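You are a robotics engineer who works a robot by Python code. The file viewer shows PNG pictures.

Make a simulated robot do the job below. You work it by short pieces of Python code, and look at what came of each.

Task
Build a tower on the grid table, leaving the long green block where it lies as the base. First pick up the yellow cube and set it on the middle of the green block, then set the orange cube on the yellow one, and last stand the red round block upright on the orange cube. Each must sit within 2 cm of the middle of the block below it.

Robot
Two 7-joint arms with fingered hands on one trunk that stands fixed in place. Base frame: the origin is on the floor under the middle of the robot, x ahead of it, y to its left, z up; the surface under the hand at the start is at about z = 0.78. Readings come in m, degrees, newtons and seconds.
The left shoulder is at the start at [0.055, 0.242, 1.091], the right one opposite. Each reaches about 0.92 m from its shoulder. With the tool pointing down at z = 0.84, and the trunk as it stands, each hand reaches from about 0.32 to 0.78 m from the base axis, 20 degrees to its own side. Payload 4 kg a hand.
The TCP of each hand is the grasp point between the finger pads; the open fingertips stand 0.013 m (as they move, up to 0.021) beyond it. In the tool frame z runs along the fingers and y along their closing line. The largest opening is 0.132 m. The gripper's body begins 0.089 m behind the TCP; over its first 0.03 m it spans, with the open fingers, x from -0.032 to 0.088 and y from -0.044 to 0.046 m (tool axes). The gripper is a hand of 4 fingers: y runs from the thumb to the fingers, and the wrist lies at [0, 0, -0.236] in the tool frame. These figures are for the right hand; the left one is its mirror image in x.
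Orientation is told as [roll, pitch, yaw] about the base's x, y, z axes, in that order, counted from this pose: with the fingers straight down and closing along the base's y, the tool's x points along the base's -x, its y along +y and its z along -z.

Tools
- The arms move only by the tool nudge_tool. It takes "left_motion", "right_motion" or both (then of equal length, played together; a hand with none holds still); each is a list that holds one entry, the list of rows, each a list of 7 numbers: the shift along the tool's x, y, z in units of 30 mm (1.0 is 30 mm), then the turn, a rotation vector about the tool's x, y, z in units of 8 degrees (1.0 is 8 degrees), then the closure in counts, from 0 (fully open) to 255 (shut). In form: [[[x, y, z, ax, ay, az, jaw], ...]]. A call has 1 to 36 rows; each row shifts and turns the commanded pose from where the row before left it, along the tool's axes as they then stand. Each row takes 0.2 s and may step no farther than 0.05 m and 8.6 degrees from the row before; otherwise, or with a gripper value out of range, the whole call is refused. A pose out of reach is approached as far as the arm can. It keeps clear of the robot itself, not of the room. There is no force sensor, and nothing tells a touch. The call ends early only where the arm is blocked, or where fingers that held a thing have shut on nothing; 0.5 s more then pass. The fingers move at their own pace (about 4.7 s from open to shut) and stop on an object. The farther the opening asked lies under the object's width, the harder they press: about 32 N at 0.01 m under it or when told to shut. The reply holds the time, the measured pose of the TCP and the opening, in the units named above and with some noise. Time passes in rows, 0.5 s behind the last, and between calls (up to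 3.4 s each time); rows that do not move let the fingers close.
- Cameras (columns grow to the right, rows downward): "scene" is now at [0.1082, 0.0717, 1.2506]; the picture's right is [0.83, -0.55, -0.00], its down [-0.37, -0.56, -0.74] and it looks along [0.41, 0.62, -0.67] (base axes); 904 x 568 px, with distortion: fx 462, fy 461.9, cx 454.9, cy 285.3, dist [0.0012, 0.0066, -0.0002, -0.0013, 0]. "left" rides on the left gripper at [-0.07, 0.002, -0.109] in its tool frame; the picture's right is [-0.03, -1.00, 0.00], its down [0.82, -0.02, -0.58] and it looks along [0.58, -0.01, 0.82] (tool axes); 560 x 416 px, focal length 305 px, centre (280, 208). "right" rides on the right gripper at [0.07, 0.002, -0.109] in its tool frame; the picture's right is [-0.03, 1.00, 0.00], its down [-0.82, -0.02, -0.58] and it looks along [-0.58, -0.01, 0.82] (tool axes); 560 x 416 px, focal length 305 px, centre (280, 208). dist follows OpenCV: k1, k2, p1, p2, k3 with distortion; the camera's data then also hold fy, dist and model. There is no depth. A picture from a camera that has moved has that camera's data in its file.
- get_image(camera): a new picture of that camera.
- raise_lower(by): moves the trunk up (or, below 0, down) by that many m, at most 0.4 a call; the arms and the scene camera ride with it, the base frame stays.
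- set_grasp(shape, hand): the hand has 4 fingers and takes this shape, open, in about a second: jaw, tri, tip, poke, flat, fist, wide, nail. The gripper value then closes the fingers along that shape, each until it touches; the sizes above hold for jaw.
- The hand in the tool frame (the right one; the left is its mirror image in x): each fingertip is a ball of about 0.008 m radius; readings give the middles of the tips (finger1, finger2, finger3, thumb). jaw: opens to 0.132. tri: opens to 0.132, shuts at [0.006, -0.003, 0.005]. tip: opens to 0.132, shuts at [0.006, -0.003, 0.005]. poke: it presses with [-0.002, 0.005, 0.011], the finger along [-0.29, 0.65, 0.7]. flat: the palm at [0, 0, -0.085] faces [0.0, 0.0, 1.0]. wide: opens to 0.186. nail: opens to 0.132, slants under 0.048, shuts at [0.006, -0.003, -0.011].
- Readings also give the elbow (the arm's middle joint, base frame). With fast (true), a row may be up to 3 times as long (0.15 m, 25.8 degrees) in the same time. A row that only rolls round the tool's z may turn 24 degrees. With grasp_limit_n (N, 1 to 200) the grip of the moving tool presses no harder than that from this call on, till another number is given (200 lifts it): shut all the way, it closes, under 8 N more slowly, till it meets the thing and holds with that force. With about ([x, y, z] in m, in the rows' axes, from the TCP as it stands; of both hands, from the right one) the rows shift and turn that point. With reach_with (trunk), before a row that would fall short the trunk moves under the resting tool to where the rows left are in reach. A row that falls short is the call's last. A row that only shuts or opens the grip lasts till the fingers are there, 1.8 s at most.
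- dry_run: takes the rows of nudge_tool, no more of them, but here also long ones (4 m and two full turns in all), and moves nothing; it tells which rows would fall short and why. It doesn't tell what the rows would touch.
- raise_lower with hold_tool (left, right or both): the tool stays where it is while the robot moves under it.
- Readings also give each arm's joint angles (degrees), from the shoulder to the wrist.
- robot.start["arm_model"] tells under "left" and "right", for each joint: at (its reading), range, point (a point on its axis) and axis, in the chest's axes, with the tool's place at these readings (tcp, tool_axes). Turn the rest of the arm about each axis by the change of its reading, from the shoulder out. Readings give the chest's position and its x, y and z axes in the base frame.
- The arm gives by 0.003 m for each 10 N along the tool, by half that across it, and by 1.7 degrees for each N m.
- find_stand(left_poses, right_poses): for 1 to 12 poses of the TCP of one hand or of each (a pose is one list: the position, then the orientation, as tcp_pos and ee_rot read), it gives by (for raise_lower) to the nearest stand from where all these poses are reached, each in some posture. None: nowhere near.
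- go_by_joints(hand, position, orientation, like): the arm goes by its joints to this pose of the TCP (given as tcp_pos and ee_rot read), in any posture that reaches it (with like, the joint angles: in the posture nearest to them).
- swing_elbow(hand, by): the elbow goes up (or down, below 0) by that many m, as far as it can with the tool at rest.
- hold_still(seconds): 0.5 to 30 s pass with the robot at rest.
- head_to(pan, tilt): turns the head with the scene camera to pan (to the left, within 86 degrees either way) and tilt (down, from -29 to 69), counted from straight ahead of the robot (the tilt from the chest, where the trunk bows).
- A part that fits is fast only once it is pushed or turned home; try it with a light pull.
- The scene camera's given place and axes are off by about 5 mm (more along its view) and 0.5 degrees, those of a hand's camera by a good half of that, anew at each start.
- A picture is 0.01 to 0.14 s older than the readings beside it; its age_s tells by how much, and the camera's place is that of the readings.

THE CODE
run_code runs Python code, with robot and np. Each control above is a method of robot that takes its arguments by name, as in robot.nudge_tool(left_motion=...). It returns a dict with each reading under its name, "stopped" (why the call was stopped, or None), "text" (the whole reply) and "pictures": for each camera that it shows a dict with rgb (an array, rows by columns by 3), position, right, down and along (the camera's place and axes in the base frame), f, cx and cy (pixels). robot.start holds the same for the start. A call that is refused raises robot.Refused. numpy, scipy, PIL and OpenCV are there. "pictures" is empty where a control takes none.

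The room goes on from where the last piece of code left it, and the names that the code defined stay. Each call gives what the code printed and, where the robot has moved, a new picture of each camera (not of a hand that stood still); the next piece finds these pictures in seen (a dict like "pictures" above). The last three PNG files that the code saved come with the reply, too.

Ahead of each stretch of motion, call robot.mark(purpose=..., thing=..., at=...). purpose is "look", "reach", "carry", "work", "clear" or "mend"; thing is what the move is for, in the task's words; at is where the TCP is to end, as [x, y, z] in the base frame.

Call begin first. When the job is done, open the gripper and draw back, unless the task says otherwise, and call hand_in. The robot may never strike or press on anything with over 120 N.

Request:
begin()

```text
The code runs in /workdir/runs/start0.
t: 0.0
left_tcp_pos: [0.3945, 0.4988, 1.0884]
left_ee_rot: [0.0, 0.1, 0.1]
left_gripper_width: 0.1318
left_shape: jaw
left_fingertips: [[-0.0182, 0.0739, 0.0045], [0.018, 0.074, 0.0056], [0.018, -0.0741, 0.0054], [-0.0183, -0.074, 0.0053]]
left_joint angles: [9.7, 116.0, 14.5, 99.9, -61.1, 100.2, -74.4]
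left_elbow: [0.0806, 0.5586, 1.2543]
right_tcp_pos: [0.4644, 0.0788, 1.028]
right_ee_rot: [0.0, 0.1, 0.1]
right_gripper_width: 0.1321
right_shape: jaw
right_fingertips: [[0.0177, 0.0738, 0.0049], [-0.0185, 0.0743, 0.005], [-0.0176, -0.0741, 0.0048], [0.0178, -0.0732, 0.0055]]
right_joint angles: [106.1, 1.5, -71.2, 83.6, 96.5, -109.7, -5.5]
right_elbow: [0.4039, -0.2232, 1.1516]
trunk travel left (down, up): [-0.319, 0.436]
chest position: [0.0358, 0.0008, 1.0917]
chest axes: [[0.9906, 0.0, -0.1367], [0.0, 1.0, -0.0001], [0.1367, 0.0001, 0.9906]]
head pan, tilt: [56.3, 42.3]
at 0 s; pictures: scene, right, left
```

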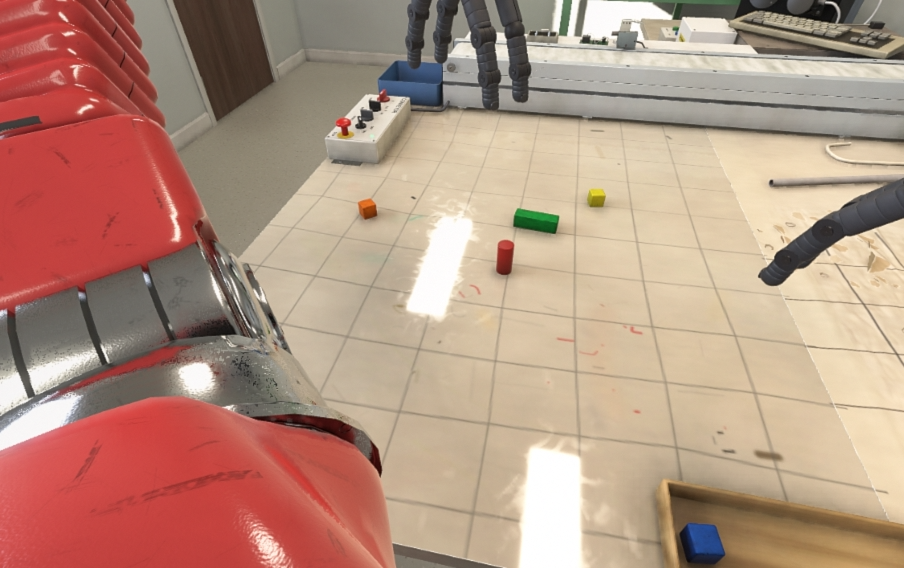

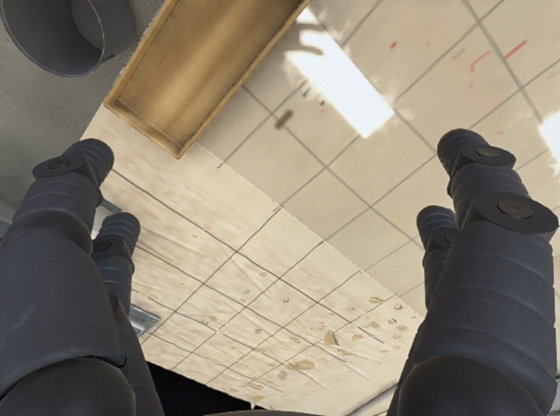

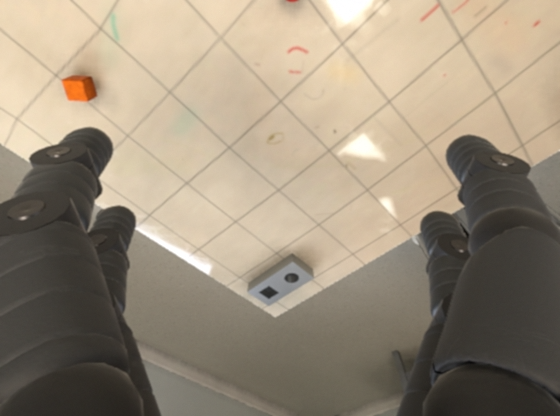

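```python
import cv2
from PIL import Image
S=robot.start
print(S.keys())
for k,p in S['pictures'].items():
    print(k,{a:(b if a!='rgb' else b.shape) for a,b in p.items()})
print(S['arm_model'])
im=S['pictures']['scene']['rgb']
c=im[170:300,340:630]
Image.fromarray(cv2.resize(c,None,fx=5,fy=5,interpolation=cv2.INTER_CUBIC)).save('c.png')
```

```text
dict_keys(['stopped', 'text', 't', 'left_tcp_pos', 'left_ee_rot', 'left_gripper_width', 'left_shape', 'left_fingertips', 'left_joint angles', 'left_elbow', 'right_tcp_pos', 'right_ee_rot', 'right_gripper_width', 'right_shape', 'right_fingertips', 'right_joint angles', 'right_elbow', 'trunk travel left (down, up)', 'chest position', 'chest axes', 'head pan, tilt', 'pictures', 'arm_model'])
scene {'position': array([0.1082, 0.0717, 1.2506]), 'right': array([ 8.323e-01, -5.544e-01, -7.000e-04]), 'down': array([-0.3738, -0.5603, -0.7391]), 'along': array([ 0.4094,  0.6154, -0.6736]), 'f': 462.0, 'cx': 454.9, 'cy': 285.3, 'fy': 461.9, 'dist': array([ 0.0012,  0.0066, -0.0002, -0.0013,  0.    ]), 'model': 'radial', 'age_s': 0.051, 'rgb': (568, 904, 3)}
right {'position': array([0.3941, 0.0807, 1.1359]), 'right': array([ 0.0255,  0.9997, -0.001 ]), 'down': array([ 0.8163, -0.0202,  0.5773]), 'along': array([ 0.5771, -0.0156, -0.8165]), 'f': 305.0, 'cx': 280.0, 'cy': 208.0, 'age_s': 0.042, 'rgb': (416, 560, 3)}
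left {'position': array([0.4634, 0.502 , 1.1979]), 'right': array([ 0.0271, -0.9996,  0.0012]), 'down': array([-0.8151, -0.0214,  0.579 ]), 'along': array([-0.5788, -0.0166, -0.8154]), 'f': 305.0, 'cx': 280.0, 'cy': 208.0, 'age_s': 0.032, 'rgb': (416, 560, 3)}
{'left': {'at': [9.68, 116.01, 14.54, 99.91, -61.11, 100.21, -74.38], 'range': [[-66.0, 170.0], [-23.0, 147.0], [-147.0, 147.0], [2.0, 144.0], [-164.0, 164.0], [-115.0, 115.0], [-172.0, 172.0]], 'point': [[0.0189, 0.1703, 0.0014], [0.0189, 0.2423, 0.0014], [0.011, 0.3376, 0.0473], [0.0209, 0.5567, 0.1662], [0.1191, 0.5559, 0.2133], [0.3222, 0.4975, 0.2812], [0.3297, 0.4976, 0.2267]], 'axis': [[0.0, -1.0, -0.0001], [0.9856, 0.0, 0.169], [0.0741, -0.8987, -0.4323], [0.3944, 0.4246, -0.815], [-0.915, 0.2631, -0.3058], [0.2647, 0.9636, 0.0372], [-0.1374, -0.0005, 0.9905]], 'slides': [False, False, False, False, False, False, False], 'tcp': [0.3547, 0.4976, 0.0471], 'tool_axes': [[-0.9905, -0.0021, -0.1374], [-0.0022, 1.0, 0.0002], [0.1374, 0.0005, -0.9905]]}, 'right': {'at': [106.09, 1.54, -71.15, 83.57, 96.52, -109.72, -5.46], 'range': [[-66.0, 170.0], [-23.0, 147.0], [-147.0, 147.0], [2.0, 144.0], [-164.0, 164.0], [-115.0, 115.0], [-172.0, 172.0]], 'point': [[0.0189, -0.1705, 0.0014], [0.0189, -0.2425, 0.0014], [0.1207, -0.2453, 0.0309], [0.3564, -0.2228, 0.1094], [0.3905, -0.129, 0.153], [0.3999, 0.079, 0.23], [0.4075, 0.079, 0.1755]], 'axis': [[0.0, -1.0, -0.0001], [0.278, 0.0001, -0.9606], [0.9602, -0.0268, 0.2779], [-0.2714, -0.323, 0.9067], [0.0426, 0.9371, 0.3466], [0.9861, -0.0951, 0.136], [0.1366, 0.0001, -0.9906]], 'slides': [False, False, False, False, False, False, False], 'tcp': [0.4322, 0.079, -0.0042], 'tool_axes': [[-0.9906, 0.0, -0.1366], [0.0, 1.0, 0.0001], [0.1366, 0.0001, -0.9906]]}}
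at 0 s; pictures: c.png
```

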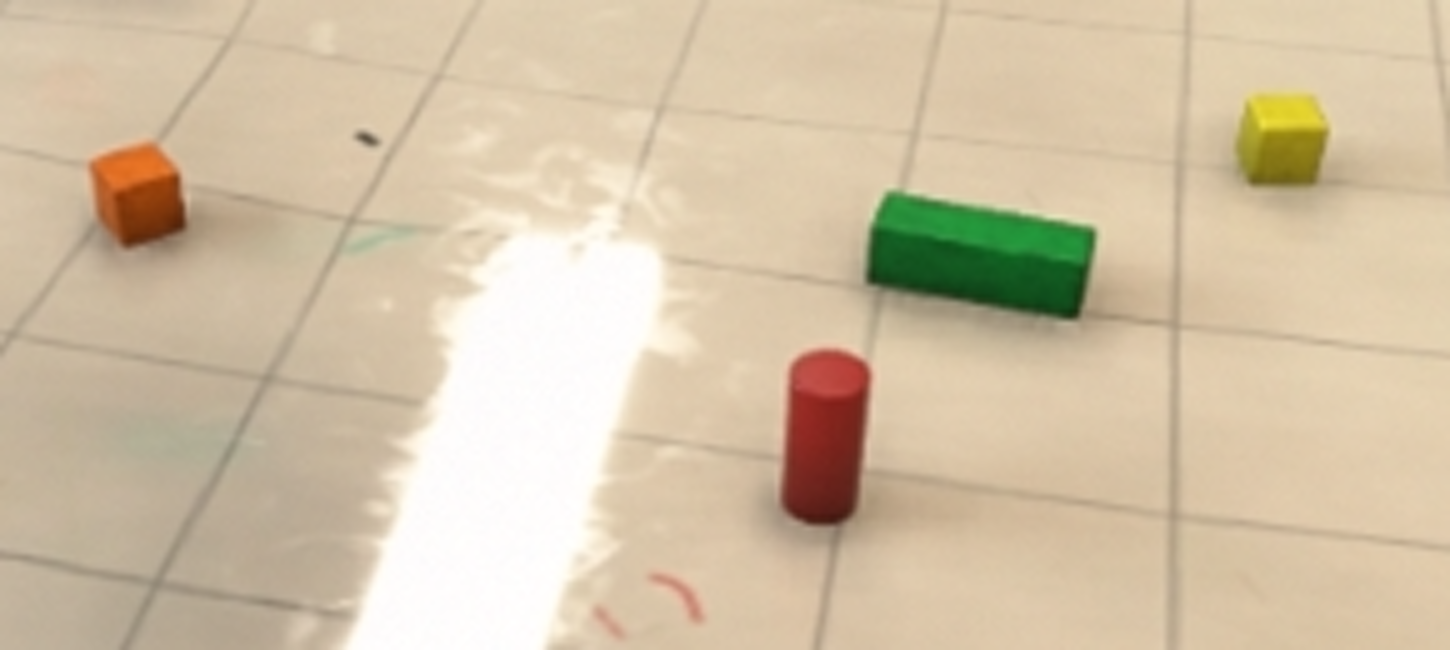

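```python
from scipy.spatial.transform import Rotation as Rot
from scipy.optimize import least_squares
np.set_printoptions(precision=4,suppress=True)
def K(p): return np.array([[p['f'],0,p['cx']],[0,p.get('fy',p['f']),p['cy']],[0,0,1.]])
def Rc(p): return np.array([p['right'],p['down'],p['along']]).T
def ray(p,u,v):
    d=np.array(p.get('dist',np.zeros(5)),float)
    n=cv2.undistortPoints(np.array([[[u,v]]],float),K(p),d)[0,0]
    r=Rc(p)@np.array([n[0],n[1],1]); return r/np.linalg.norm(r)
def onz(p,u,v,z):
    r=ray(p,u,v); o=np.array(p['position']); return o+r*(z-o[2])/r[2]
def proj(p,X):
    X=np.atleast_2d(np.array(X,float)); Xc=(X-p['position'])@Rc(p)
    d=np.array(p.get('dist',np.zeros(5)),float)
    return cv2.projectPoints(Xc,np.zeros(3),np.zeros(3),K(p),d)[0][:,0]
def tri(obs):
    A=np.zeros((3,3));b=np.zeros(3)
    for p,u,v in obs:
        r=ray(p,u,v);M=np.eye(3)-np.outer(r,r);A+=M;b+=M@p['position']
    X=np.linalg.solve(A,b)
    return X,[proj(p,X)[0]-[u,v] for p,u,v in obs]
def crop(p,u0,v0,u1,v1,s,name):
    c=p['rgb'][v0:v1,u0:u1]
    Image.fromarray(cv2.resize(c,None,fx=s,fy=s,interpolation=cv2.INTER_CUBIC)).save(name)
sc=S['pictures']['scene'];L0=S['pictures']['left'];R0=S['pictures']['right']
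def cs(x,y): return (340+(x+.5)/5-.5,170+(y+.5)/5-.5)
for n,(x,y) in dict(g_bl=(868,281),g_br=(1079,318),y_bl=(1249,184),y_br=(1318,184),o_b=(125,247),o_br=(185,231),o_bl=(98,219),r_b=(820,522)).items():
    print(n,onz(sc,*cs(x,y),0.78))
print(tri([(sc,*cs(138,193)),(L0,79,88)]))
print(tri([(sc,474.5,288.5),(L0,297,48)]))
print(tri([(sc,768,455.5),(R0,284,119)]))
print(tri([(sc,637,411.5),(R0,393.5,45)]))
# top view
def topview(p,z,x0,x1,y0,y1,res=0.001):
    xs=np.arange(x1,x0,-res);ys=np.arange(y1,y0,-res)
    X,Y=np.meshgrid(xs,ys,indexing='ij')
    uv=proj(p,np.c_[X.ravel(),Y.ravel(),np.full(X.size,z)]).astype(np.float32).reshape(*X.shape,2)
    return cv2.remap(p['rgb'],uv[...,0],uv[...,1],cv2.INTER_LINEAR)
a=topview(sc,0.78,0,0.9,0,1.0);b=topview(L0,0.78,0,0.9,0,1.0)
Image.fromarray(a).save('a.png');Image.fromarray((a//2+b//2)).save('b.png')
```

```text
g_bl [0.5659 0.5741 0.78  ]
g_br [0.6126 0.5164 0.78  ]
y_bl [0.7235 0.5441 0.78  ]
y_br [0.7448 0.5298 0.78  ]
o_b [0.3574 0.7385 0.78  ]
o_br [0.3799 0.7358 0.78  ]
o_bl [0.3571 0.7603 0.78  ]
r_b [0.4716 0.4813 0.78  ]
(array([0.3628, 0.7439, 0.8014]), [array([-2.7633, -1.6776]), array([ 3.0449, -3.383 ])])
(array([0.4101, 0.4777, 0.7841]), [array([-1.7748, -0.224 ]), array([ 1.5068, -1.853 ])])
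(array([0.5116, 0.0848, 0.7942]), [array([2.9269, 2.136 ]), array([ 2.5804, -0.2269])])
(array([0.4405, 0.1962, 0.7915]), [array([1.6461, 2.3728]), array([3.0493, 0.3088])])
at 0 s; pictures: a.png, b.png
```

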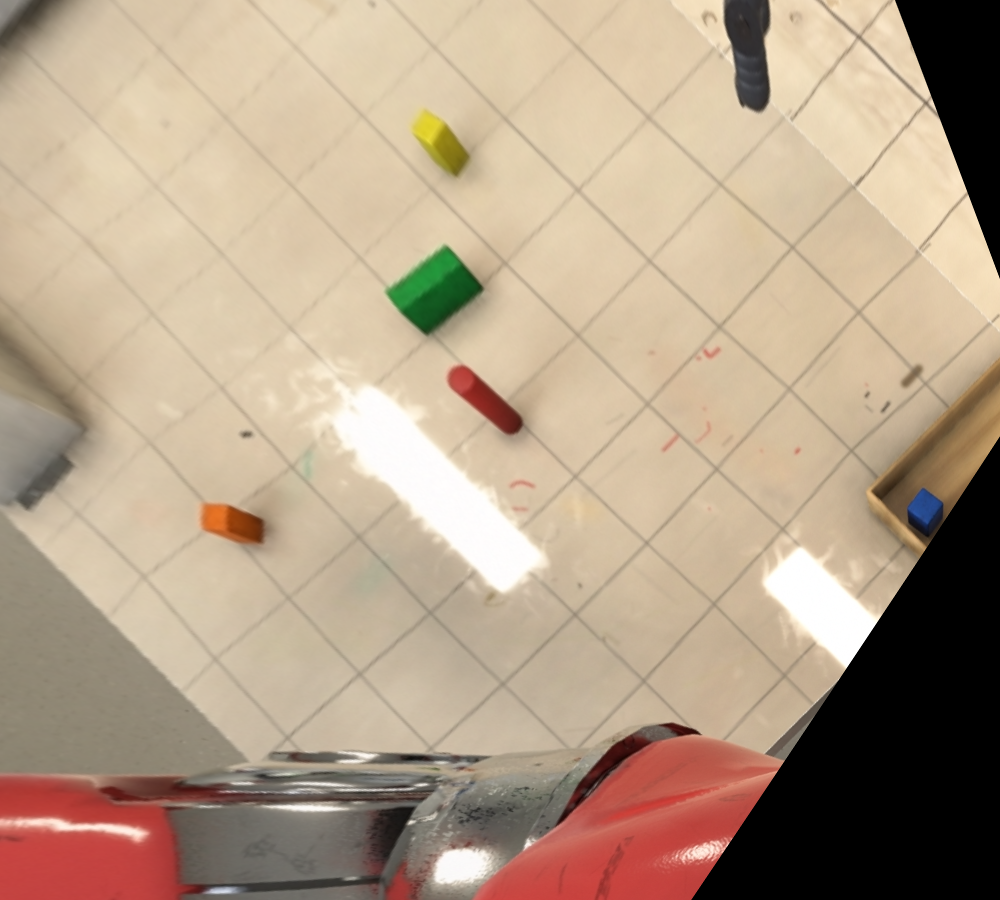

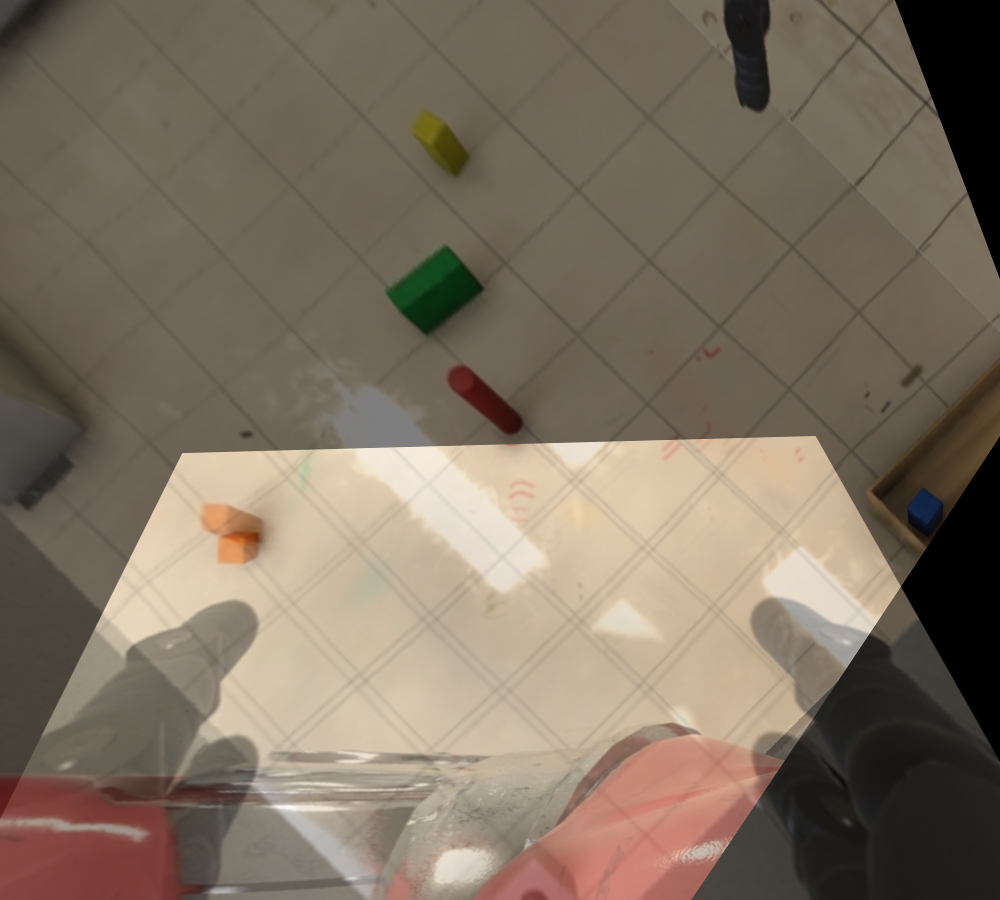

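```python
from scipy.ndimage import map_coordinates, gaussian_filter, gaussian_filter1d
def corr(p,c):
    q=dict(p);R=Rc(p);U,_,Vt=np.linalg.svd(R);R=U@Vt
    q['position']=np.array(p['position'])+R@c[:3]
    R2=R@Rot.from_rotvec(c[3:6]).as_matrix()
    q['right'],q['down'],q['along']=R2.T
    return q
def gpt(G,i,j):
    x0,y0,z,th,s=G
    i=np.asarray(i,float);j=np.asarray(j,float)
    return np.stack([x0+s*(i*np.cos(th)-j*np.sin(th)),y0+s*(i*np.sin(th)+j*np.cos(th)),z+0*i+0*j],-1)
def gridobs(p,G,win=0.012,rng=(-5,6),valid=None):
    g=cv2.cvtColor(p['rgb'],cv2.COLOR_RGB2GRAY).astype(float);H,W=g.shape
    out=[]
    offs=np.arange(-win,win+1e-9,0.0004)/G[4]
    al=np.linspace(-0.1,0.1,21)
    for ax in (0,1):
        for k in range(*rng):
            for m in range(*rng):
                for t in (m+0.25,m+0.5,m+0.75):
                    A,O=np.meshgrid(t+al,k+offs)
                    X=gpt(G,O,A) if ax==0 else gpt(G,A,O)
                    if valid and not valid(*((k,t) if ax==0 else (t,k))): continue
                    if (((X.reshape(-1,3)-p['position'])@p['along'])<0.05).any(): continue
                    if np.linalg.norm(X[0,0]-p['position'])>1.0: continue
                    uv=proj(p,X.reshape(-1,3))
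                    if uv[:,0].min()<2 or uv[:,1].min()<2 or uv[:,0].max()>W-3 or uv[:,1].max()>H-3: continue
                    v=map_coordinates(g,[uv[:,1],uv[:,0]],order=1).reshape(A.shape)
                    if v.min()<95 or v.max()>245: continue
                    pr=gaussian_filter1d(v.mean(1),1.5)
                    bg=np.linspace(pr[:5].mean(),pr[-5:].mean(),len(pr));d=bg-pr
                    i=d.argmax()
                    if d[i]<9 or i<6 or i>len(d)-7: continue
                    lo=i;hi=i
                    while lo>0 and d[lo-1]>d[i]*.5: lo-=1
                    while hi<len(d)-1 and d[hi+1]>d[i]*.5: hi+=1
                    if hi-lo>16: continue
                    w=d[lo:hi+1]-d[i]*.5;o=(w*offs[lo:hi+1]).sum()/w.sum()
                    P=gpt(G,k+o,t) if ax==0 else gpt(G,t,k+o)
                    out.append((ax,k,*proj(p,P)[0]))
    return np.array(out)
def rays(p,uv):
    d=np.array(p.get('dist',np.zeros(5)),float)
    n=cv2.undistortPoints(np.ascontiguousarray(uv,float).reshape(-1,1,2),K(p),d)[:,0]
    return np.c_[n,np.ones(len(n))]@Rc(p).T
def gres(p,G,ob):
    r=rays(p,ob[:,2:4]);o=p['position'];t=((G[2]-o[2])/r[:,2]);X=o+r*t[:,None]
    d=X[:,:2]-G[:2];c,s=np.cos(G[3]),np.sin(G[3])
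    a=np.where(ob[:,0]==0,d@[c,s],d@[-s,c])
    return (a-ob[:,1]*G[4])/t*p['f']
G0=np.array([0.424,0.425,0.78,np.radians(44.3),0.1005])
val=lambda i,j:(-3.3<i<4.5 and -2.6<j<3.4)
views=[('scene',sc),('left',L0),('right',R0)]
C={k:np.zeros(6) for k in('scene','left','right')}
def fit(views,G,C,win=0.014,s_sig=0.003):
    obs=[gridobs(corr(p,C[k]),G,win,valid=val) for k,p in views]
    def f(x):
        G=x[:5];Cc=dict(scene=x[5:11],left=x[11:17],right=x[17:23])
        r=[gres(corr(p,Cc[k]),G,o)/0.5 for (k,p),o in zip(views,obs) if len(o)]
        r=[np.sign(a)*np.sqrt(2*np.log1p(a*a/2)) for a in r]
        for k,m in(('scene',1),('left',.6),('right',.6)):
            r.append(Cc[k]/(m*np.array([.003,.003,.005,.006,.006,.006])))
        r.append([(G[4]-0.1)/s_sig])
        return np.concatenate(r)
    x=least_squares(f,np.r_[G,C['scene'],C['left'],C['right']],x_scale=0.001)
    sd=np.sqrt(np.diag(np.linalg.inv(x.jac.T@x.jac)))
    x=x.x;G=x[:5];C=dict(scene=x[5:11],left=x[11:17],right=x[17:23])
    print('G',G,'sd',sd[:5]);print(C)
    print([(k,len(o),round(float(np.median(abs(gres(corr(p,C[k]),G,o)))),2)) for (k,p),o in zip(views,obs) if len(o)])
    return G,C,obs
G,C,obs=fit(views,G0,C)
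G,C,obs=fit(views,G,C,0.008)
for (k,p),o in zip(views,obs):
    im=p['rgb'].copy()
    for r in o: cv2.circle(im,(int(round(r[2])),int(round(r[3]))),2,(255,0,0),-1)
    Image.fromarray(im).save(k+'_g.png')
```

```text
G [0.4218 0.426  0.7811 0.7894 0.1   ] sd [0.0016 0.0018 0.0029 0.0029 0.0006]
{'scene': array([-0.0034,  0.0005, -0.0067, -0.0019, -0.0043, -0.0085]), 'left': array([ 0.0011, -0.0025,  0.0032, -0.0013,  0.0016, -0.0005]), 'right': array([ 0.001 ,  0.0011, -0.0043, -0.0014,  0.0022,  0.0038])}
[('scene', 139, 1.32), ('left', 109, 1.68), ('right', 13, 0.96)]
G [0.4201 0.4268 0.7799 0.7909 0.0993] sd [0.0016 0.0017 0.0029 0.0028 0.0006]
{'scene': array([-0.0021,  0.0009, -0.0043, -0.0032, -0.0081, -0.0088]), 'left': array([ 0.0007, -0.0028,  0.003 ,  0.0005,  0.0015, -0.0006]), 'right': array([ 0.0007,  0.0008, -0.0064, -0.0001,  0.0027,  0.0054])}
[('scene', 127, 1.11), ('left', 97, 1.07), ('right', 11, 0.89)]
at 0 s; pictures: scene_g.png, left_g.png, right_g.png
```

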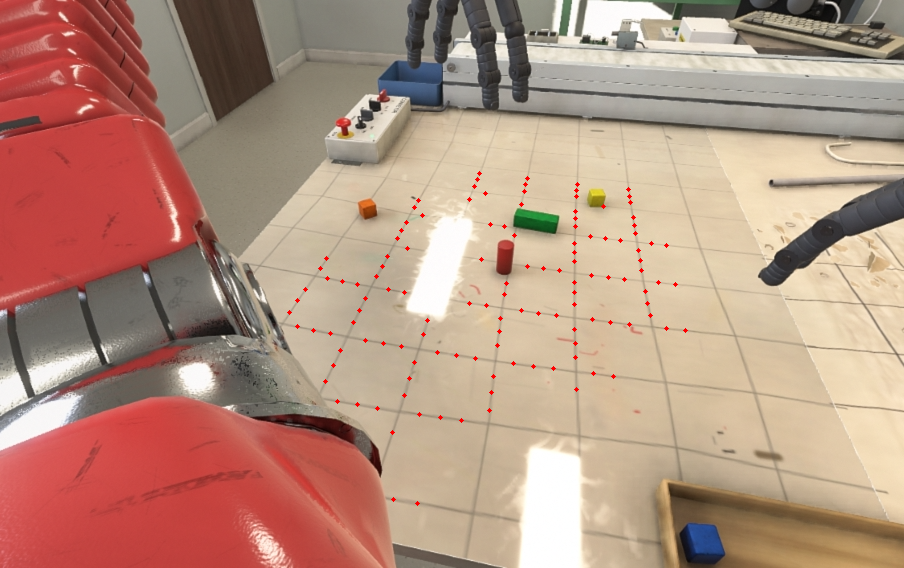

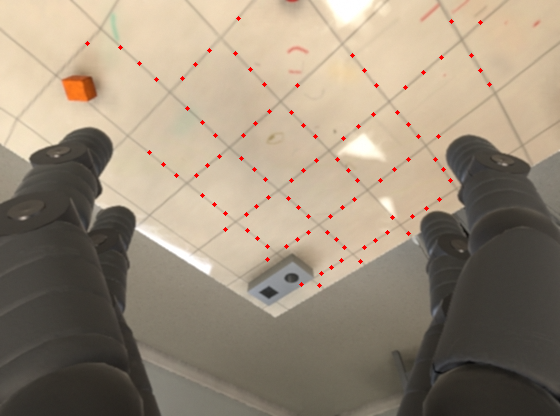

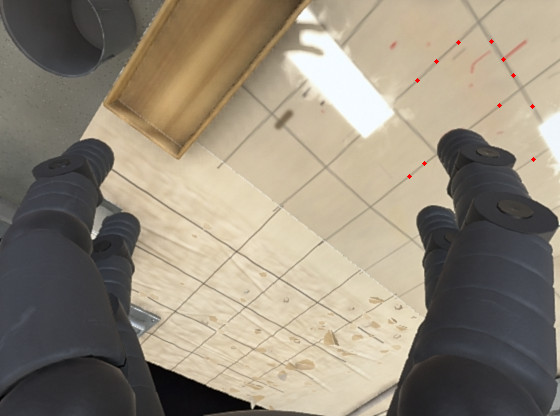

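```python
def gpt(G,i,j):
    x0,y0,z,th,s,s2=G
    i=np.asarray(i,float)*s;j=np.asarray(j,float)*s2
    return np.stack([x0+(i*np.cos(th)-j*np.sin(th)),y0+(i*np.sin(th)+j*np.cos(th)),z+0*i+0*j],-1)
def gres(p,G,ob):
    r=rays(p,ob[:,2:4]);o=p['position'];t=((G[2]-o[2])/r[:,2]);X=o+r*t[:,None]
    d=X[:,:2]-G[:2];c,s=np.cos(G[3]),np.sin(G[3])
    a=np.where(ob[:,0]==0,d@[c,s]-ob[:,1]*G[4],d@[-s,c]-ob[:,1]*G[5])
    return a/t*p['f']
val=lambda i,j:(-3.3<i<4.5 and -3.3<j<3.4)
def fit(views,G,C,win=0.014):
    obs=[gridobs(corr(p,C[k]),G,win,valid=val) for k,p in views]
    def f(x):
        G=x[:6];Cc=dict(scene=x[6:12],left=x[12:18],right=x[18:24])
        r=[gres(corr(p,Cc[k]),G,o)/0.5 for (k,p),o in zip(views,obs) if len(o)]
        r=[np.sign(a)*np.sqrt(2*np.log1p(a*a/2)) for a in r]
        for k,m in(('scene',1),('left',.6),('right',.6)):
            r.append(Cc[k]/(m*np.array([.003,.003,.005,.006,.006,.006])))
        return np.concatenate(r)
    x=least_squares(f,np.r_[G,C['scene'],C['left'],C['right']],x_scale=0.001)
    sd=np.sqrt(np.diag(np.linalg.inv(x.jac.T@x.jac)))
    x=x.x;G=x[:6];C=dict(scene=x[6:12],left=x[12:18],right=x[18:24])
    print('G',G,'sd',sd[:6]);print(C)
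    print([(k,len(o),round(float(np.median(abs(gres(corr(p,C[k]),G,o)))),2)) for (k,p),o in zip(views,obs) if len(o)])
    return G,C,obs
G=np.r_[G,G[4]]
G,C,obs=fit(views,G,C,0.014)
G,C,obs=fit(views,G,C,0.008)
```

```text
G [0.4187 0.4297 0.7783 0.8002 0.0985 0.1016] sd [0.0016 0.0018 0.003  0.0026 0.0006 0.0007]
{'scene': array([ 0.0013,  0.0043, -0.0098,  0.005 , -0.0187,  0.0006]), 'left': array([ 0.0004, -0.0016,  0.0034, -0.0007, -0.0081, -0.0073]), 'right': array([ 0.0023,  0.0013, -0.0049,  0.0025,  0.0013,  0.0097])}
[('scene', 169, 1.17), ('left', 107, 1.3), ('right', 19, 0.66)]
G [0.4163 0.4299 0.7784 0.804  0.0979 0.102 ] sd [0.0016 0.0017 0.003  0.0025 0.0006 0.0007]
{'scene': array([ 0.0017,  0.0048, -0.0118,  0.0057, -0.022 ,  0.0017]), 'left': array([ 0.0005, -0.0019,  0.0026, -0.0035, -0.0101, -0.0071]), 'right': array([ 0.0028,  0.0009, -0.0053,  0.0038,  0.0021,  0.0088])}
[('scene', 151, 0.99), ('left', 96, 0.92), ('right', 20, 0.56)]
at 0 s; pictures: none, as the robot has not moved
```

```python
G=np.array([0.421,0.426,0.78,np.radians(44.8),0.1,0.1]);C={k:np.zeros(6) for k in C}
def gab(p,z,ob):
    r=rays(p,ob[:,2:4]);o=p['position'];t=((z-o[2])/r[:,2]);X=o+r*t[:,None]
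    d=X[:,:2]-G[:2];c,s=np.cos(G[3]),np.sin(G[3])
    a=np.where(ob[:,0]==0,d@[c,s],d@[-s,c])-ob[:,1]*0.1
    b=np.where(ob[:,0]==1,d@[c,s],d@[-s,c])
    return a,b,t
import matplotlib
```

```text
Traceback (most recent call last):
  File "code5", line 9, in <module>
    import matplotlib
ModuleNotFoundError: No module named 'matplotlib'
at 0 s; pictures: none, as the robot has not moved
```

```python
obs=[gridobs(corr(p,C[k]),G,0.018,valid=val) for k,p in views]
for (k,p),o in zip(views,obs):
    a,b,t=gab(p,0.78,o)
    for ax in (0,1):
        for kk in range(-4,6):
            m=(o[:,0]==ax)&(o[:,1]==kk)
            if m.sum()>3:
                c=np.polyfit(b[m],a[m],1);print(k,ax,kk,m.sum(),c,np.std(a[m]-np.polyval(c,b[m])).round(4))
```

```text
scene 0 -3 4 [-0.0375  0.013 ] 0.0
scene 0 -2 5 [-0.041   0.0124] 0.0003
scene 0 -1 16 [-0.0155  0.0068] 0.0025
scene 0 0 18 [0.0065 0.0062] 0.0038
scene 0 1 14 [0.0124 0.0053] 0.0032
scene 0 2 9 [0.0028 0.004 ] 0.001
scene 1 -3 10 [ 0.0302 -0.0153] 0.0011
scene 1 -2 14 [ 0.0187 -0.0106] 0.0011
scene 1 -1 18 [ 0.0117 -0.0069] 0.0017
scene 1 0 16 [ 0.0112 -0.0063] 0.0023
scene 1 1 9 [-0.0014 -0.0057] 0.001
scene 1 2 16 [-0.0159 -0.0061] 0.0017
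scene 1 3 6 [-0.0291 -0.0101] 0.0002
left 0 -3 8 [-0.0284  0.002 ] 0.0013
left 0 -2 14 [-0.0367  0.0036] 0.0017
left 0 -1 13 [ 0.0003 -0.0033] 0.0021
left 0 0 10 [ 0.0383 -0.0079] 0.0009
left 0 1 6 [ 0.0552 -0.0065] 0.0002
left 1 -1 7 [ 0.0325 -0.0007] 0.0007
left 1 0 7 [0.0465 0.0044] 0.0003
left 1 1 10 [0.0237 0.0053] 0.0004
left 1 2 16 [0.0076 0.004 ] 0.0014
left 1 3 14 [-0.0188 -0.0002] 0.0021
right 0 -1 5 [-0.0533 -0.0087] 0.0002
right 0 0 6 [-0.0443 -0.0126] 0.0003
right 1 -1 4 [ 0.0303 -0.0031] 0.0001
at 0 s; pictures: none, as the robot has not moved
```

```python
Gn=np.array([0.421,0.426,0.78,np.radians(44.8),0.1,0.1])
def crossings(p,z=0.78):
    Gq=Gn.copy();Gq[2]=z
    g=cv2.cvtColor(p['rgb'],cv2.COLOR_RGB2GRAY).astype(float);H,W=g.shape
    out={}
    n=70;res=0.0005
    o=np.arange(-n,n+1)*res/0.1
    for i in range(-4,7):
        for j in range(-4,6):
            ci,cj=float(i),float(j);ok=True
            for it in range(3):
                m=n if it==0 else 40
                o=np.arange(-m,m+1)*res/0.1
                I,J=np.meshgrid(ci+o,cj+o,indexing='ij');X=gpt(Gq,I,J).reshape(-1,3)
                if (((X-p['position'])@p['along'])<0.05).any() or np.linalg.norm(X[0]-p['position'])>1.1: ok=False;break
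                uv=proj(p,X)
                if it and (uv.min()<1 or uv[:,0].max()>W-2 or uv[:,1].max()>H-2): ok=False;break
                v=map_coordinates(g,[uv[:,1],uv[:,0]],order=1,mode='nearest').reshape(I.shape)
                if it and (np.percentile(v,3)<90 or np.percentile(v,92)>245): ok=False;break
                sh=[]
                for ax in (1,0):
                    pr=gaussian_filter1d(np.median(v,ax),1.5);d=gaussian_filter1d(pr,12,mode='nearest')-pr
                    k=d[10:-10].argmax()+10
                    if d[k]<3.5: ok=False;break
                    lo=k;hi=k
                    while lo>0 and d[lo-1]>d[k]*.4: lo-=1
                    while hi<len(d)-1 and d[hi+1]>d[k]*.4: hi+=1
                    w=d[lo:hi+1]-d[k]*.4;sh.append((w*o[lo:hi+1]).sum()/w.sum())
                if not ok: break
                ci+=sh[0];cj+=sh[1]
            if ok and abs(sh[0])<0.01 and abs(sh[1])<0.01 and val(i,j): out[(i,j)]=proj(p,gpt(Gq,ci,cj))[0]
    return out
val=lambda i,j:(-3.3<i<6.5 and -3.3<j<4.4)
V=[(k,p,crossings(p)) for k,p in views]
def show(k,p,o):
    im=p['rgb'].copy()
    for ij,r in o.items(): cv2.circle(im,(int(round(r[0])),int(round(r[1]))),3,(255,0,0),1);cv2.putText(im,'%d,%d'%ij,(int(r[0])+4,int(r[1])),0,0.3,(0,0,255))
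    Image.fromarray(im).save(k+'_g.png')
for v in V: show(*v)
def bundle(V,verbose=True):
    keys=sorted({k for v in V for k in v[2] if sum(k in w[2] for w in V)>1})
    def f(x):
        z=x[0];Cc=dict(scene=x[1:7],left=x[7:13],right=x[13:19]);P=x[19:19+2*len(keys)].reshape(-1,2);E=x[19+2*len(keys):].reshape(-1,6)
        r=[]
        for (k,p,o),e in zip(V,E):
            idx=[i for i,kk in enumerate(keys) if kk in o]
            if idx:
                a=((proj(corr(p,Cc[k]+e),np.c_[P[idx],np.full(len(idx),z)])-np.array([o[keys[i]] for i in idx]))/0.4).ravel()
                r.append(np.sign(a)*np.sqrt(4*np.log1p(a*a/4)))
        n=sum(len(a) for a in r)
        for k,m in(('scene',1),('left',.6),('right',.6)):
            r.append(Cc[k]/(m*np.array([.003,.003,.005,.006,.006,.006])))
        r.append((E/np.array([.0003]*3+[.001]*3)).ravel())
        f.n=n
        return np.concatenate(r)
    x0=np.r_[0.78,np.zeros(18),np.array([gpt(Gn,*k)[:2] for k in keys]).ravel(),np.zeros(6*len(V))]
    s=least_squares(f,x0,x_scale=0.001,diff_step=None,max_nfev=150)
    x=s.x;sd=np.sqrt(np.diag(np.linalg.pinv(s.jac.T@s.jac)))
    Cc=dict(scene=x[1:7],left=x[7:13],right=x[13:19])
    if verbose: print('n',len(keys),'z',x[0],sd[0],'med res px',np.median(abs(s.fun[:f.n]))*.4,'sdP',sd[19:21]);print(Cc)
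    return x[0],Cc,dict(zip(keys,x[19:19+2*len(keys)].reshape(-1,2))),x[19+2*len(keys):].reshape(-1,6)
zt,C,LM,E=bundle(V)
```

```text
n 15 z 0.7819629474409715 0.003147257690352395 med res px 0.040981077482464184 sdP [0.0021 0.002 ]
{'scene': array([-0.0025,  0.0017, -0.0103, -0.0014, -0.005 , -0.0004]), 'left': array([ 0.0013, -0.0012,  0.0006,  0.0021,  0.0012,  0.0023]), 'right': array([ 0.0019,  0.0007, -0.0001, -0.0006,  0.0031,  0.0011])}
at 0 s; pictures: scene_g.png, left_g.png, right_g.png
```

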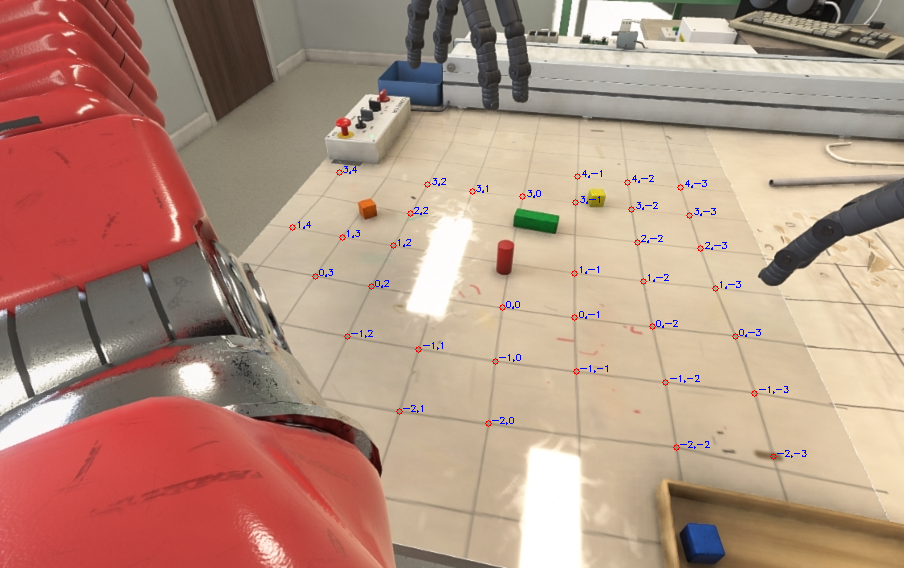

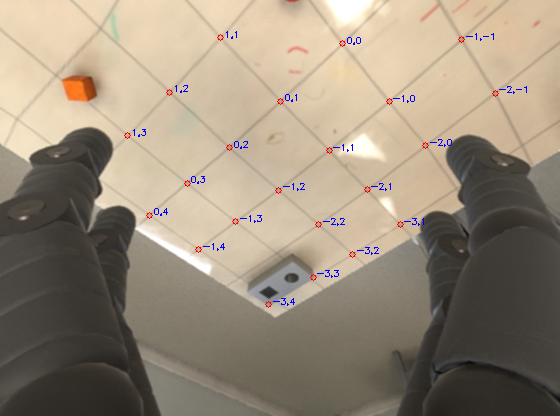

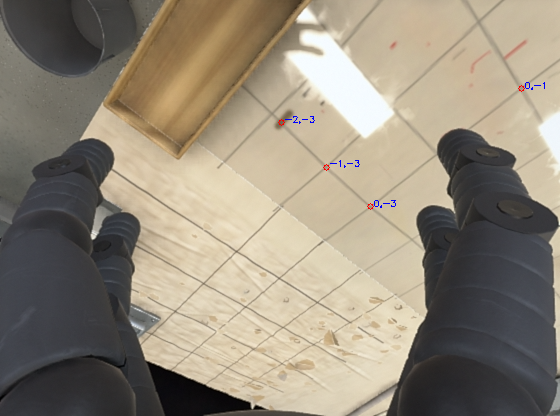

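```python
def boxpts(x,y,yaw,a,b,h,z0,sg):
    sg=np.array(sg,float);c,s=np.cos(yaw),np.sin(yaw)
    return np.c_[x+c*sg[:,0]*a/2-s*sg[:,1]*b/2,y+s*sg[:,0]*a/2+c*sg[:,1]*b/2,z0+sg[:,2]*h]
def fitbox(p,pts,x0,z0):
    sg=[k for k in pts];uv=np.array([pts[k] for k in pts])
    s=least_squares(lambda x:(proj(p,boxpts(*x,z0,sg))-uv).ravel(),x0,x_scale=[.001,.001,.05,.001,.001,.001])
    print(s.x[:2],np.degrees(s.x[2]).round(1),s.x[3:],'rms',np.sqrt((s.fun**2).mean()).round(2));return s.x
gp={(1,1,1):cs(888,192),(1,-1,1):cs(1097,228),(-1,-1,1):cs(1087,263),(-1,1,1):cs(871,227),(-1,1,0):cs(868,281),(-1,-1,0):cs(1079,318)}
yp={(1,1,1):cs(1246,96),(1,-1,1):cs(1313,96),(-1,-1,1):cs(1329,129),(-1,1,1):cs(1256,129),(-1,1,0):cs(1249,184),(-1,-1,0):cs(1318,184),(1,1,0):cs(1238,150)}
op={(-1,1,1):cs(89,160),(1,1,1):cs(152,142),(1,-1,1):cs(180,174),(-1,-1,1):cs(117,191),(-1,-1,0):cs(125,248),(1,-1,0):cs(187,230),(-1,1,0):cs(98,217)}
def fitall():
    q=corr(sc,C['scene']+E[0])
    g=fitbox(q,gp,[.6,.55,.7,.025,.075,.025],zt);y=fitbox(q,yp,[.73,.55,.9,.025,.025,.025],zt);o=fitbox(q,op,[.37,.75,0,.025,.025,.025],zt)
    s=least_squares(lambda x:(proj(q,[[x[0],x[1],zt],[x[0],x[1],zt+x[2]]])-np.array([cs(821,499),cs(830,373)])).ravel(),[.48,.49,.05]);print('red',s.x, 'dia',80/5/462*((np.r_[s.x[:2],zt+s.x[2]]-q['position'])@q['along']))
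    return g,y,o,s.x
bg,by,bo,br=fitall()
for yaw in (-125,-80,-35,10,55,100,145):
    print(yaw,robot.find_stand(left_poses=[[by[0],by[1],0.80,0,0,yaw],[by[0],by[1],0.88,0,0,yaw]])['text'])
```

```text
[0.5899 0.5513] 38.8 [0.023  0.0745 0.0227] rms 0.16
[0.7324 0.546 ] 55.9 [0.0235 0.0255 0.0232] rms 0.31
[0.36  0.749] -2.4 [0.0243 0.0247 0.024 ] rms 0.15
red [0.4703 0.4883 0.0498] dia 0.024121862069335944
-125 by: None
-80 by: None
-35 by: None
10 by: None
55 by: None
100 by: None
145 by: None
at 0 s; pictures: scene
```

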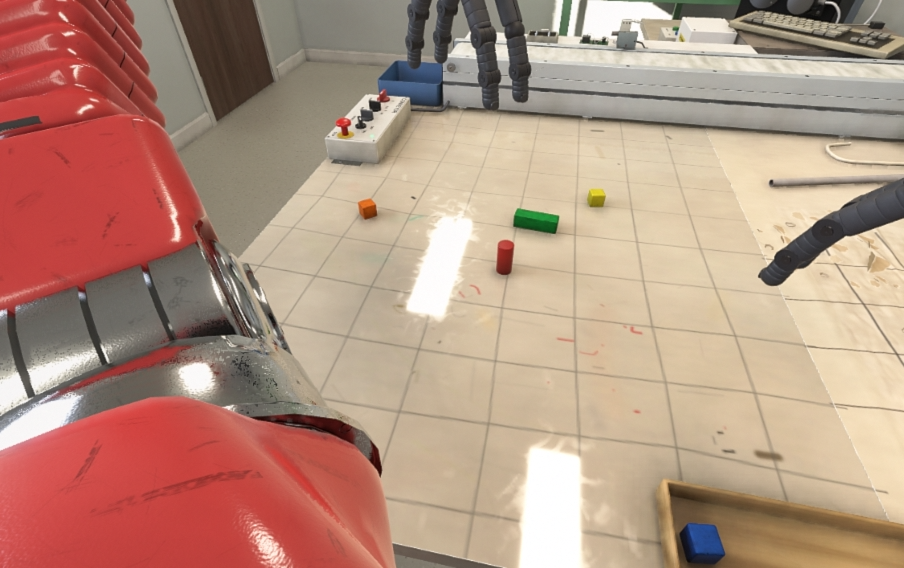

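```python
RD=np.diag([-1.,1,-1])
def RT(rpy): return Rot.from_euler('xyz',rpy,degrees=True).as_matrix()@RD
def RPY(R): return Rot.from_matrix(R@RD).as_euler('xyz',degrees=True)
for name,P,yaws in (('yellow',[by[0],by[1],0.80],(56,-124)),('green',[bg[0],bg[1],0.825],(39,-141)),('green top',[bg[0],bg[1],0.93],(39,-141)),('orange',[bo[0],bo[1],0.80],(88,-92,-2)),('red',[br[0],br[1],0.82],(39,-141))):
    for yaw in yaws:
        sg=-1 if yaw>-45 else 1
        print(name,yaw,[(t,robot.find_stand(left_poses=[P+[0,sg*t,yaw]])['text']) for t in (0,5,10,15,20,25,30)])
```

```text
yellow 56 [(0, 'by: None'), (5, 'by: None'), (10, 'by: None'), (15, 'by: -0.3'), (20, 'by: -0.2'), (25, 'by: -0.2'), (30, 'by: -0.2')]
yellow -124 [(0, 'by: None'), (5, 'by: None'), (10, 'by: None'), (15, 'by: -0.3'), (20, 'by: -0.2'), (25, 'by: -0.2'), (30, 'by: -0.2')]
green 39 [(0, 'by: -0.2'), (5, 'by: -0.2'), (10, 'by: -0.2'), (15, 'by: -0.1'), (20, 'by: 0.0'), (25, 'by: 0.0'), (30, 'by: 0.0')]
green -141 [(0, 'by: -0.2'), (5, 'by: -0.2'), (10, 'by: -0.2'), (15, 'by: -0.1'), (20, 'by: 0.0'), (25, 'by: 0.0'), (30, 'by: 0.0')]
green top 39 [(0, 'by: 0.0'), (5, 'by: 0.0'), (10, 'by: 0.0'), (15, 'by: 0.0'), (20, 'by: 0.0'), (25, 'by: 0.0'), (30, 'by: 0.0')]
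green top -141 [(0, 'by: 0.0'), (5, 'by: 0.0'), (10, 'by: 0.0'), (15, 'by: 0.0'), (20, 'by: 0.0'), (25, 'by: 0.0'), (30, 'by: 0.0')]
orange 88 [(0, 'by: -0.1'), (5, 'by: -0.1'), (10, 'by: -0.1'), (15, 'by: 0.0'), (20, 'by: 0.0'), (25, 'by: 0.0'), (30, 'by: 0.0')]
orange -92 [(0, 'by: -0.1'), (5, 'by: -0.1'), (10, 'by: -0.1'), (15, 'by: 0.0'), (20, 'by: 0.0'), (25, 'by: 0.0'), (30, 'by: 0.0')]
orange -2 [(0, 'by: -0.1'), (5, 'by: -0.1'), (10, 'by: -0.1'), (15, 'by: -0.1'), (20, 'by: -0.1'), (25, 'by: -0.1'), (30, 'by: 0.0')]
red 39 [(0, 'by: 0.0'), (5, 'by: 0.0'), (10, 'by: 0.0'), (15, 'by: 0.0'), (20, 'by: 0.0'), (25, 'by: 0.0'), (30, 'by: 0.0')]
red -141 [(0, 'by: 0.0'), (5, 'by: 0.0'), (10, 'by: 0.0'), (15, 'by: 0.0'), (20, 'by: 0.0'), (25, 'by: 0.0'), (30, 'by: 0.0')]
at 0 s; pictures: scene
```

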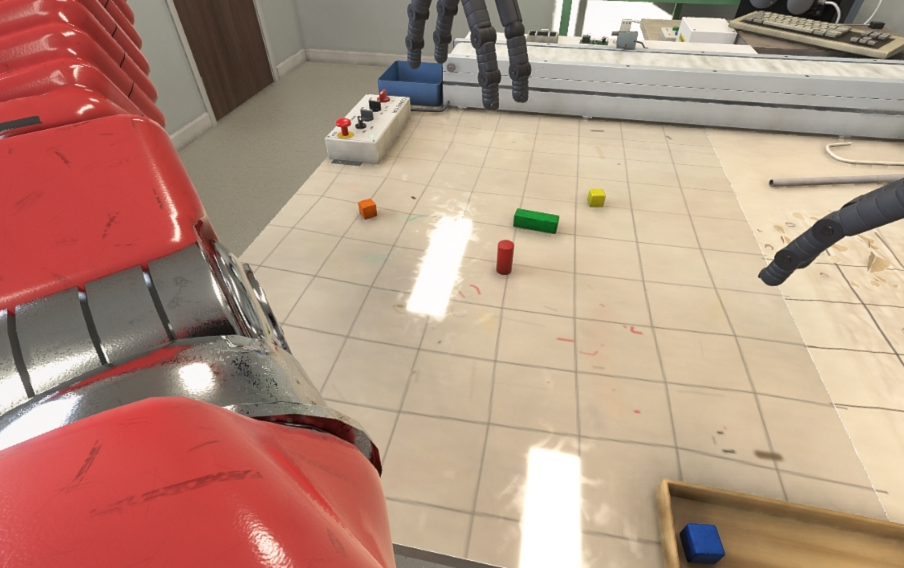

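```python
from scipy.spatial.transform import Slerp
def rows_from(P0,R0_,poses):
    rows=[];P=np.array(P0,float);R=R0_
    for Pn,Rn,j in poses:
        rows.append([*(R.T@(Pn-P)/0.03),*(np.degrees(Rot.from_matrix(R.T@Rn).as_rotvec())/8),float(j)])
        P,R=np.array(Pn),Rn
    return [[float(v) for v in r] for r in rows]
def line(P0,Ra,P1,Rb,j,n):
    sl=Slerp([0,1],Rot.from_matrix([Ra,Rb]))
    return [(np.array(P0)+(np.array(P1)-P0)*t,sl(t).as_matrix(),j) for t in np.arange(1,n+1)/n]
Pc=np.array(S['left_tcp_pos']);Rcmd=RT(S['left_ee_rot'])
AM=S['arm_model']['left']
def fk(q,st=S):
    R=np.eye(3);t=np.zeros(3);pts=[]
    for a,p,d in zip(AM['axis'],AM['point'],np.radians(np.array(q)-AM['at'])):
        a=np.array(a)/np.linalg.norm(a);pts.append(R@p+t)
        Ri=Rot.from_rotvec(a*d).as_matrix();t=t+R@(p-Ri@p);R=R@Ri
    CA=np.array(st['chest axes']).T;cp=np.array(st['chest position'])
    return CA@(R@AM['tcp']+t)+cp,CA@R@np.array(AM['tool_axes']).T,np.array(pts)@CA.T+cp
print(fk(AM['at']))
for e in (2,10,20,30,40,50,60):
    q=list(AM['at']);q[3]=e;pts=fk(q)[2];print(e,np.linalg.norm(pts[5]-pts[1]))
for t in (20,25,30,35,40):
    r=robot.dry_run(left_motion=[rows_from(Pc,Rcmd,line(Pc,Rcmd,[by[0],by[1],0.80],RT([0,-t,56]),0,16))])
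    print(t,r['text'])
r=robot.dry_run(left_motion=[rows_from(Pc,Rcmd,line(Pc,Rcmd,[bg[0],bg[1],0.825],RT([0,0,39]),0,16))]);print(r['text'])
```

```text
(array([0.3936, 0.4984, 1.0898]), array([[-1.    , -0.0022,  0.0007],
       [-0.0021,  1.    ,  0.0004],
       [-0.0007,  0.0004, -1.    ]]), array([[0.0547, 0.1711, 1.0905],
       [0.0547, 0.2431, 1.0905],
       [0.0532, 0.3384, 1.137 ],
       [0.0792, 0.5575, 1.2534],
       [0.1829, 0.5567, 1.2867],
       [0.3934, 0.4983, 1.3262],
       [0.3934, 0.4984, 1.2711]]))
2 0.6810471948700556
10 0.6828634898574634
20 0.6804632602673251
30 0.6728924474780835
40 0.6602089488286547
50 0.6425098032960926
60 0.6199304999389735
20 left hand would fall short: row 15, 16 (row 15: joint 1, 2 at its end (1 is at the shoulder); short by 0.006 m and 1.0 degrees; another posture of the arm reaches the last pose; with reach_with the robot looks for a place from which the rows are in reach)
left fingertips at the last pose, as now bent (base frame): [[0.681, 0.602, 0.804], [0.662, 0.574, 0.791], [0.785, 0.491, 0.791], [0.804, 0.519, 0.804]]
25 left hand would fall short: row 16 (row 16: joint 1, 2 at its end (1 is at the shoulder); short by 0.023 m and 3.0 degrees; another posture of the arm reaches the last pose; with reach_with the robot looks for a place from which the rows are in reach)
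left fingertips at the last pose, as now bent (base frame): [[0.682, 0.602, 0.805], [0.663, 0.575, 0.79], [0.786, 0.492, 0.79], [0.804, 0.519, 0.806]]
30 left hand would fall short: row 16 (row 16: joint 1, 2 at its end (1 is at the shoulder); short by 0.014 m and 2.0 degrees; another posture of the arm reaches the last pose; with reach_with the robot looks for a place from which the rows are in reach)
left fingertips at the last pose, as now bent (base frame): [[0.681, 0.602, 0.807], [0.664, 0.576, 0.789], [0.787, 0.493, 0.789], [0.804, 0.519, 0.807]]
35 left hand would fall short: row 16 (row 16: joint 1, 2 at its end (1 is at the shoulder); short by 0.009 m and 1.0 degrees; another posture of the arm reaches the last pose; with reach_with the robot looks for a place from which the rows are in reach)
left fingertips at the last pose, as now bent (base frame): [[0.681, 0.601, 0.808], [0.664, 0.576, 0.787], [0.787, 0.494, 0.788], [0.804, 0.518, 0.808]]
40 left hand would fall short: row 16 (row 16: joint 1, 2 at its end (1 is at the shoulder); short by 0.007 m and 1.0 degrees; another posture of the arm reaches the last pose; with reach_with the robot looks for a place from which the rows are in reach)
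left fingertips at the last pose, as now bent (base frame): [[0.68, 0.601, 0.81], [0.665, 0.578, 0.787], [0.788, 0.495, 0.787], [0.803, 0.518, 0.81]]
every row is in reach
left fingertips at the last pose, as now bent (base frame): [[0.558, 0.619, 0.822], [0.53, 0.597, 0.822], [0.623, 0.482, 0.822], [0.651, 0.504, 0.822]]
at 0 s; pictures: scene
```

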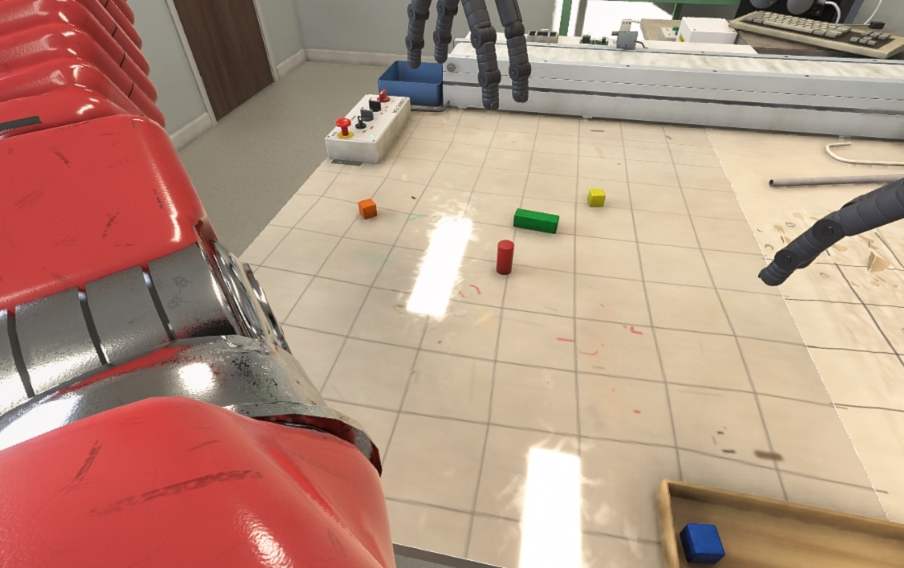

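```python
RNG=np.array(AM['range'])
def ik(P,R,q0,ez=None,st=S):
    def f(q):
        p,r,pts=fk(q,st)
        return np.r_[(p-P)*1000,Rot.from_matrix(r.T@R).as_rotvec()*200,(q-q0)*0.002,0 if ez is None else (pts[3][2]-ez)*100]
    s=least_squares(f,np.clip(q0,RNG[:,0]+1,RNG[:,1]-1),bounds=(RNG[:,0],RNG[:,1]));return s.x,np.linalg.norm(s.fun[:6])
Ry=RT([0,-22,56]);Py=np.array([by[0],by[1],0.805]);Ppre=Py-Ry[:,2]*0.11
print(Ppre, np.linalg.norm(Py-Ry[:,2]*.236-[0.0547,0.2431,1.0905]))
for ez in (1.0,1.05,1.1,1.15,1.19):
  for q0 in ([90,45,-70,45,-70,80,-60],[90,45,-70,45,100,-80,100]):
    q,e=ik(Ppre,Ry,np.array(q0,float),ez)
    path=np.array([fk(np.array(AM['at'])*(1-t)+q*t)[0] for t in np.linspace(0,1,11)])
    print(ez,q.round(0),round(e,2),fk(q)[2][3],'mid',path[5],'minz',path[:,2].min().round(3))
```

```text
[0.7093 0.5118 0.907 ] 0.6722004574823115
1.0 [  76.   29.  -21.   53. -164.  102.  -43.] 0.05 [0.3578 0.4055 1.0024] mid [0.4878 0.686  0.9322] minz 0.866
1.0 [  76.   28.  -19.   53.   14. -103.  136.] 0.0 [0.3592 0.4016 1.0001] mid [0.6226 0.7331 1.2715] minz 0.907
1.05 [  86.   40.  -55.   53. -134.   95.  -31.] 0.0 [0.341 0.449 1.05 ] mid [0.4799 0.6475 0.903 ] minz 0.85
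1.05 [ 86.  40. -55.  53.  46. -95. 149.] 0.0 [0.3409 0.4492 1.05  ] mid [0.6596 0.6956 1.206 ] minz 0.907
1.1 [  99.   43.  -86.   53. -112.   86.  -24.] 0.0 [0.3338 0.4622 1.1   ] mid [0.48   0.6106 0.8719] minz 0.824
1.1 [ 99.  43. -86.  53.  68. -86. 156.] 0.0 [0.3337 0.4624 1.1   ] mid [0.6795 0.6613 1.1456] minz 0.9
1.15 [ 113.   41. -116.   53.  -92.   75.  -22.] 0.0 [0.3332 0.455  1.15  ] mid [0.486  0.5595 0.8337] minz 0.79
1.15 [ 113.   41. -116.   53.   88.  -75.  158.] 0.0 [0.3331 0.4552 1.15  ] mid [0.6973 0.6133 1.0778] minz 0.876
1.19 [ 122.   35. -142.   53.  -72.   65.  -24.] 0.0 [0.3382 0.4321 1.19  ] mid [0.4912 0.4977 0.7962] minz 0.753
1.19 [ 122.   35. -142.   53.  108.  -65.  156.] 0.0 [0.3381 0.4323 1.19  ] mid [0.7109 0.5554 1.0119] minz 0.835
at 0 s; pictures: none, as the robot has not moved
```

```python
Ppre=Py-Ry[:,2]*0.165;print(Ppre)
for ez in (1.02,1.05,1.08,1.11):
    q,e=ik(Ppre,Ry,np.array([90,45,-70,45,-70,80,-60.]),ez)
    F=[fk(np.array(AM['at'])*(1-t)+q*t) for t in np.linspace(0,1,9)]
    print(ez,q.round(0),round(e,2))
    print(np.array([[*f[0],np.degrees(np.arccos(-f[1][2,2]))] for f in F]).round(3).T)
```

```text
[0.6978 0.4947 0.958 ]
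1.02 [  80.   30.  -23.   58. -162.  110.  -42.] 0.0
[[ 0.394  0.405  0.419  0.443  0.481  0.532  0.589  0.647  0.698]
 [ 0.498  0.573  0.63   0.664  0.67   0.652  0.613  0.559  0.495]
 [ 1.09   1.072  1.036  0.99   0.944  0.91   0.898  0.913  0.958]
 [ 0.429  7.524 12.079 14.123 14.3   13.512 13.22  15.6   22.004]]
1.05 [  86.   37.  -43.   58. -142.  105.  -33.] 0.0
[[ 0.394  0.4    0.412  0.437  0.476  0.527  0.585  0.645  0.698]
 [ 0.498  0.569  0.619  0.645  0.647  0.627  0.591  0.545  0.495]
 [ 1.09   1.066  1.025  0.975  0.929  0.898  0.889  0.908  0.958]
 [ 0.429  6.202  9.859 11.406 11.277 10.097  9.633 13.308 22.004]]
1.08 [  93.   42.  -61.   58. -128.  100.  -27.] 0.0
[[ 0.394  0.397  0.408  0.434  0.474  0.526  0.585  0.644  0.698]
 [ 0.498  0.566  0.612  0.632  0.628  0.605  0.571  0.533  0.495]
 [ 1.09   1.061  1.015  0.963  0.915  0.885  0.879  0.903  0.958]
 [ 0.429  5.922  9.639 11.402 11.301  9.497  7.659 11.556 22.004]]
1.11 [ 101.   44.  -79.   58. -116.   94.  -24.] 0.0
[[ 0.394  0.395  0.406  0.433  0.475  0.528  0.587  0.645  0.698]
 [ 0.498  0.564  0.604  0.618  0.608  0.582  0.549  0.519  0.495]
 [ 1.09   1.056  1.005  0.949  0.9    0.871  0.868  0.896  0.958]
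 [ 0.429  6.266 10.616 13.004 13.171 10.852  7.028  9.968 22.004]]
at 0 s; pictures: none, as the robot has not moved
```

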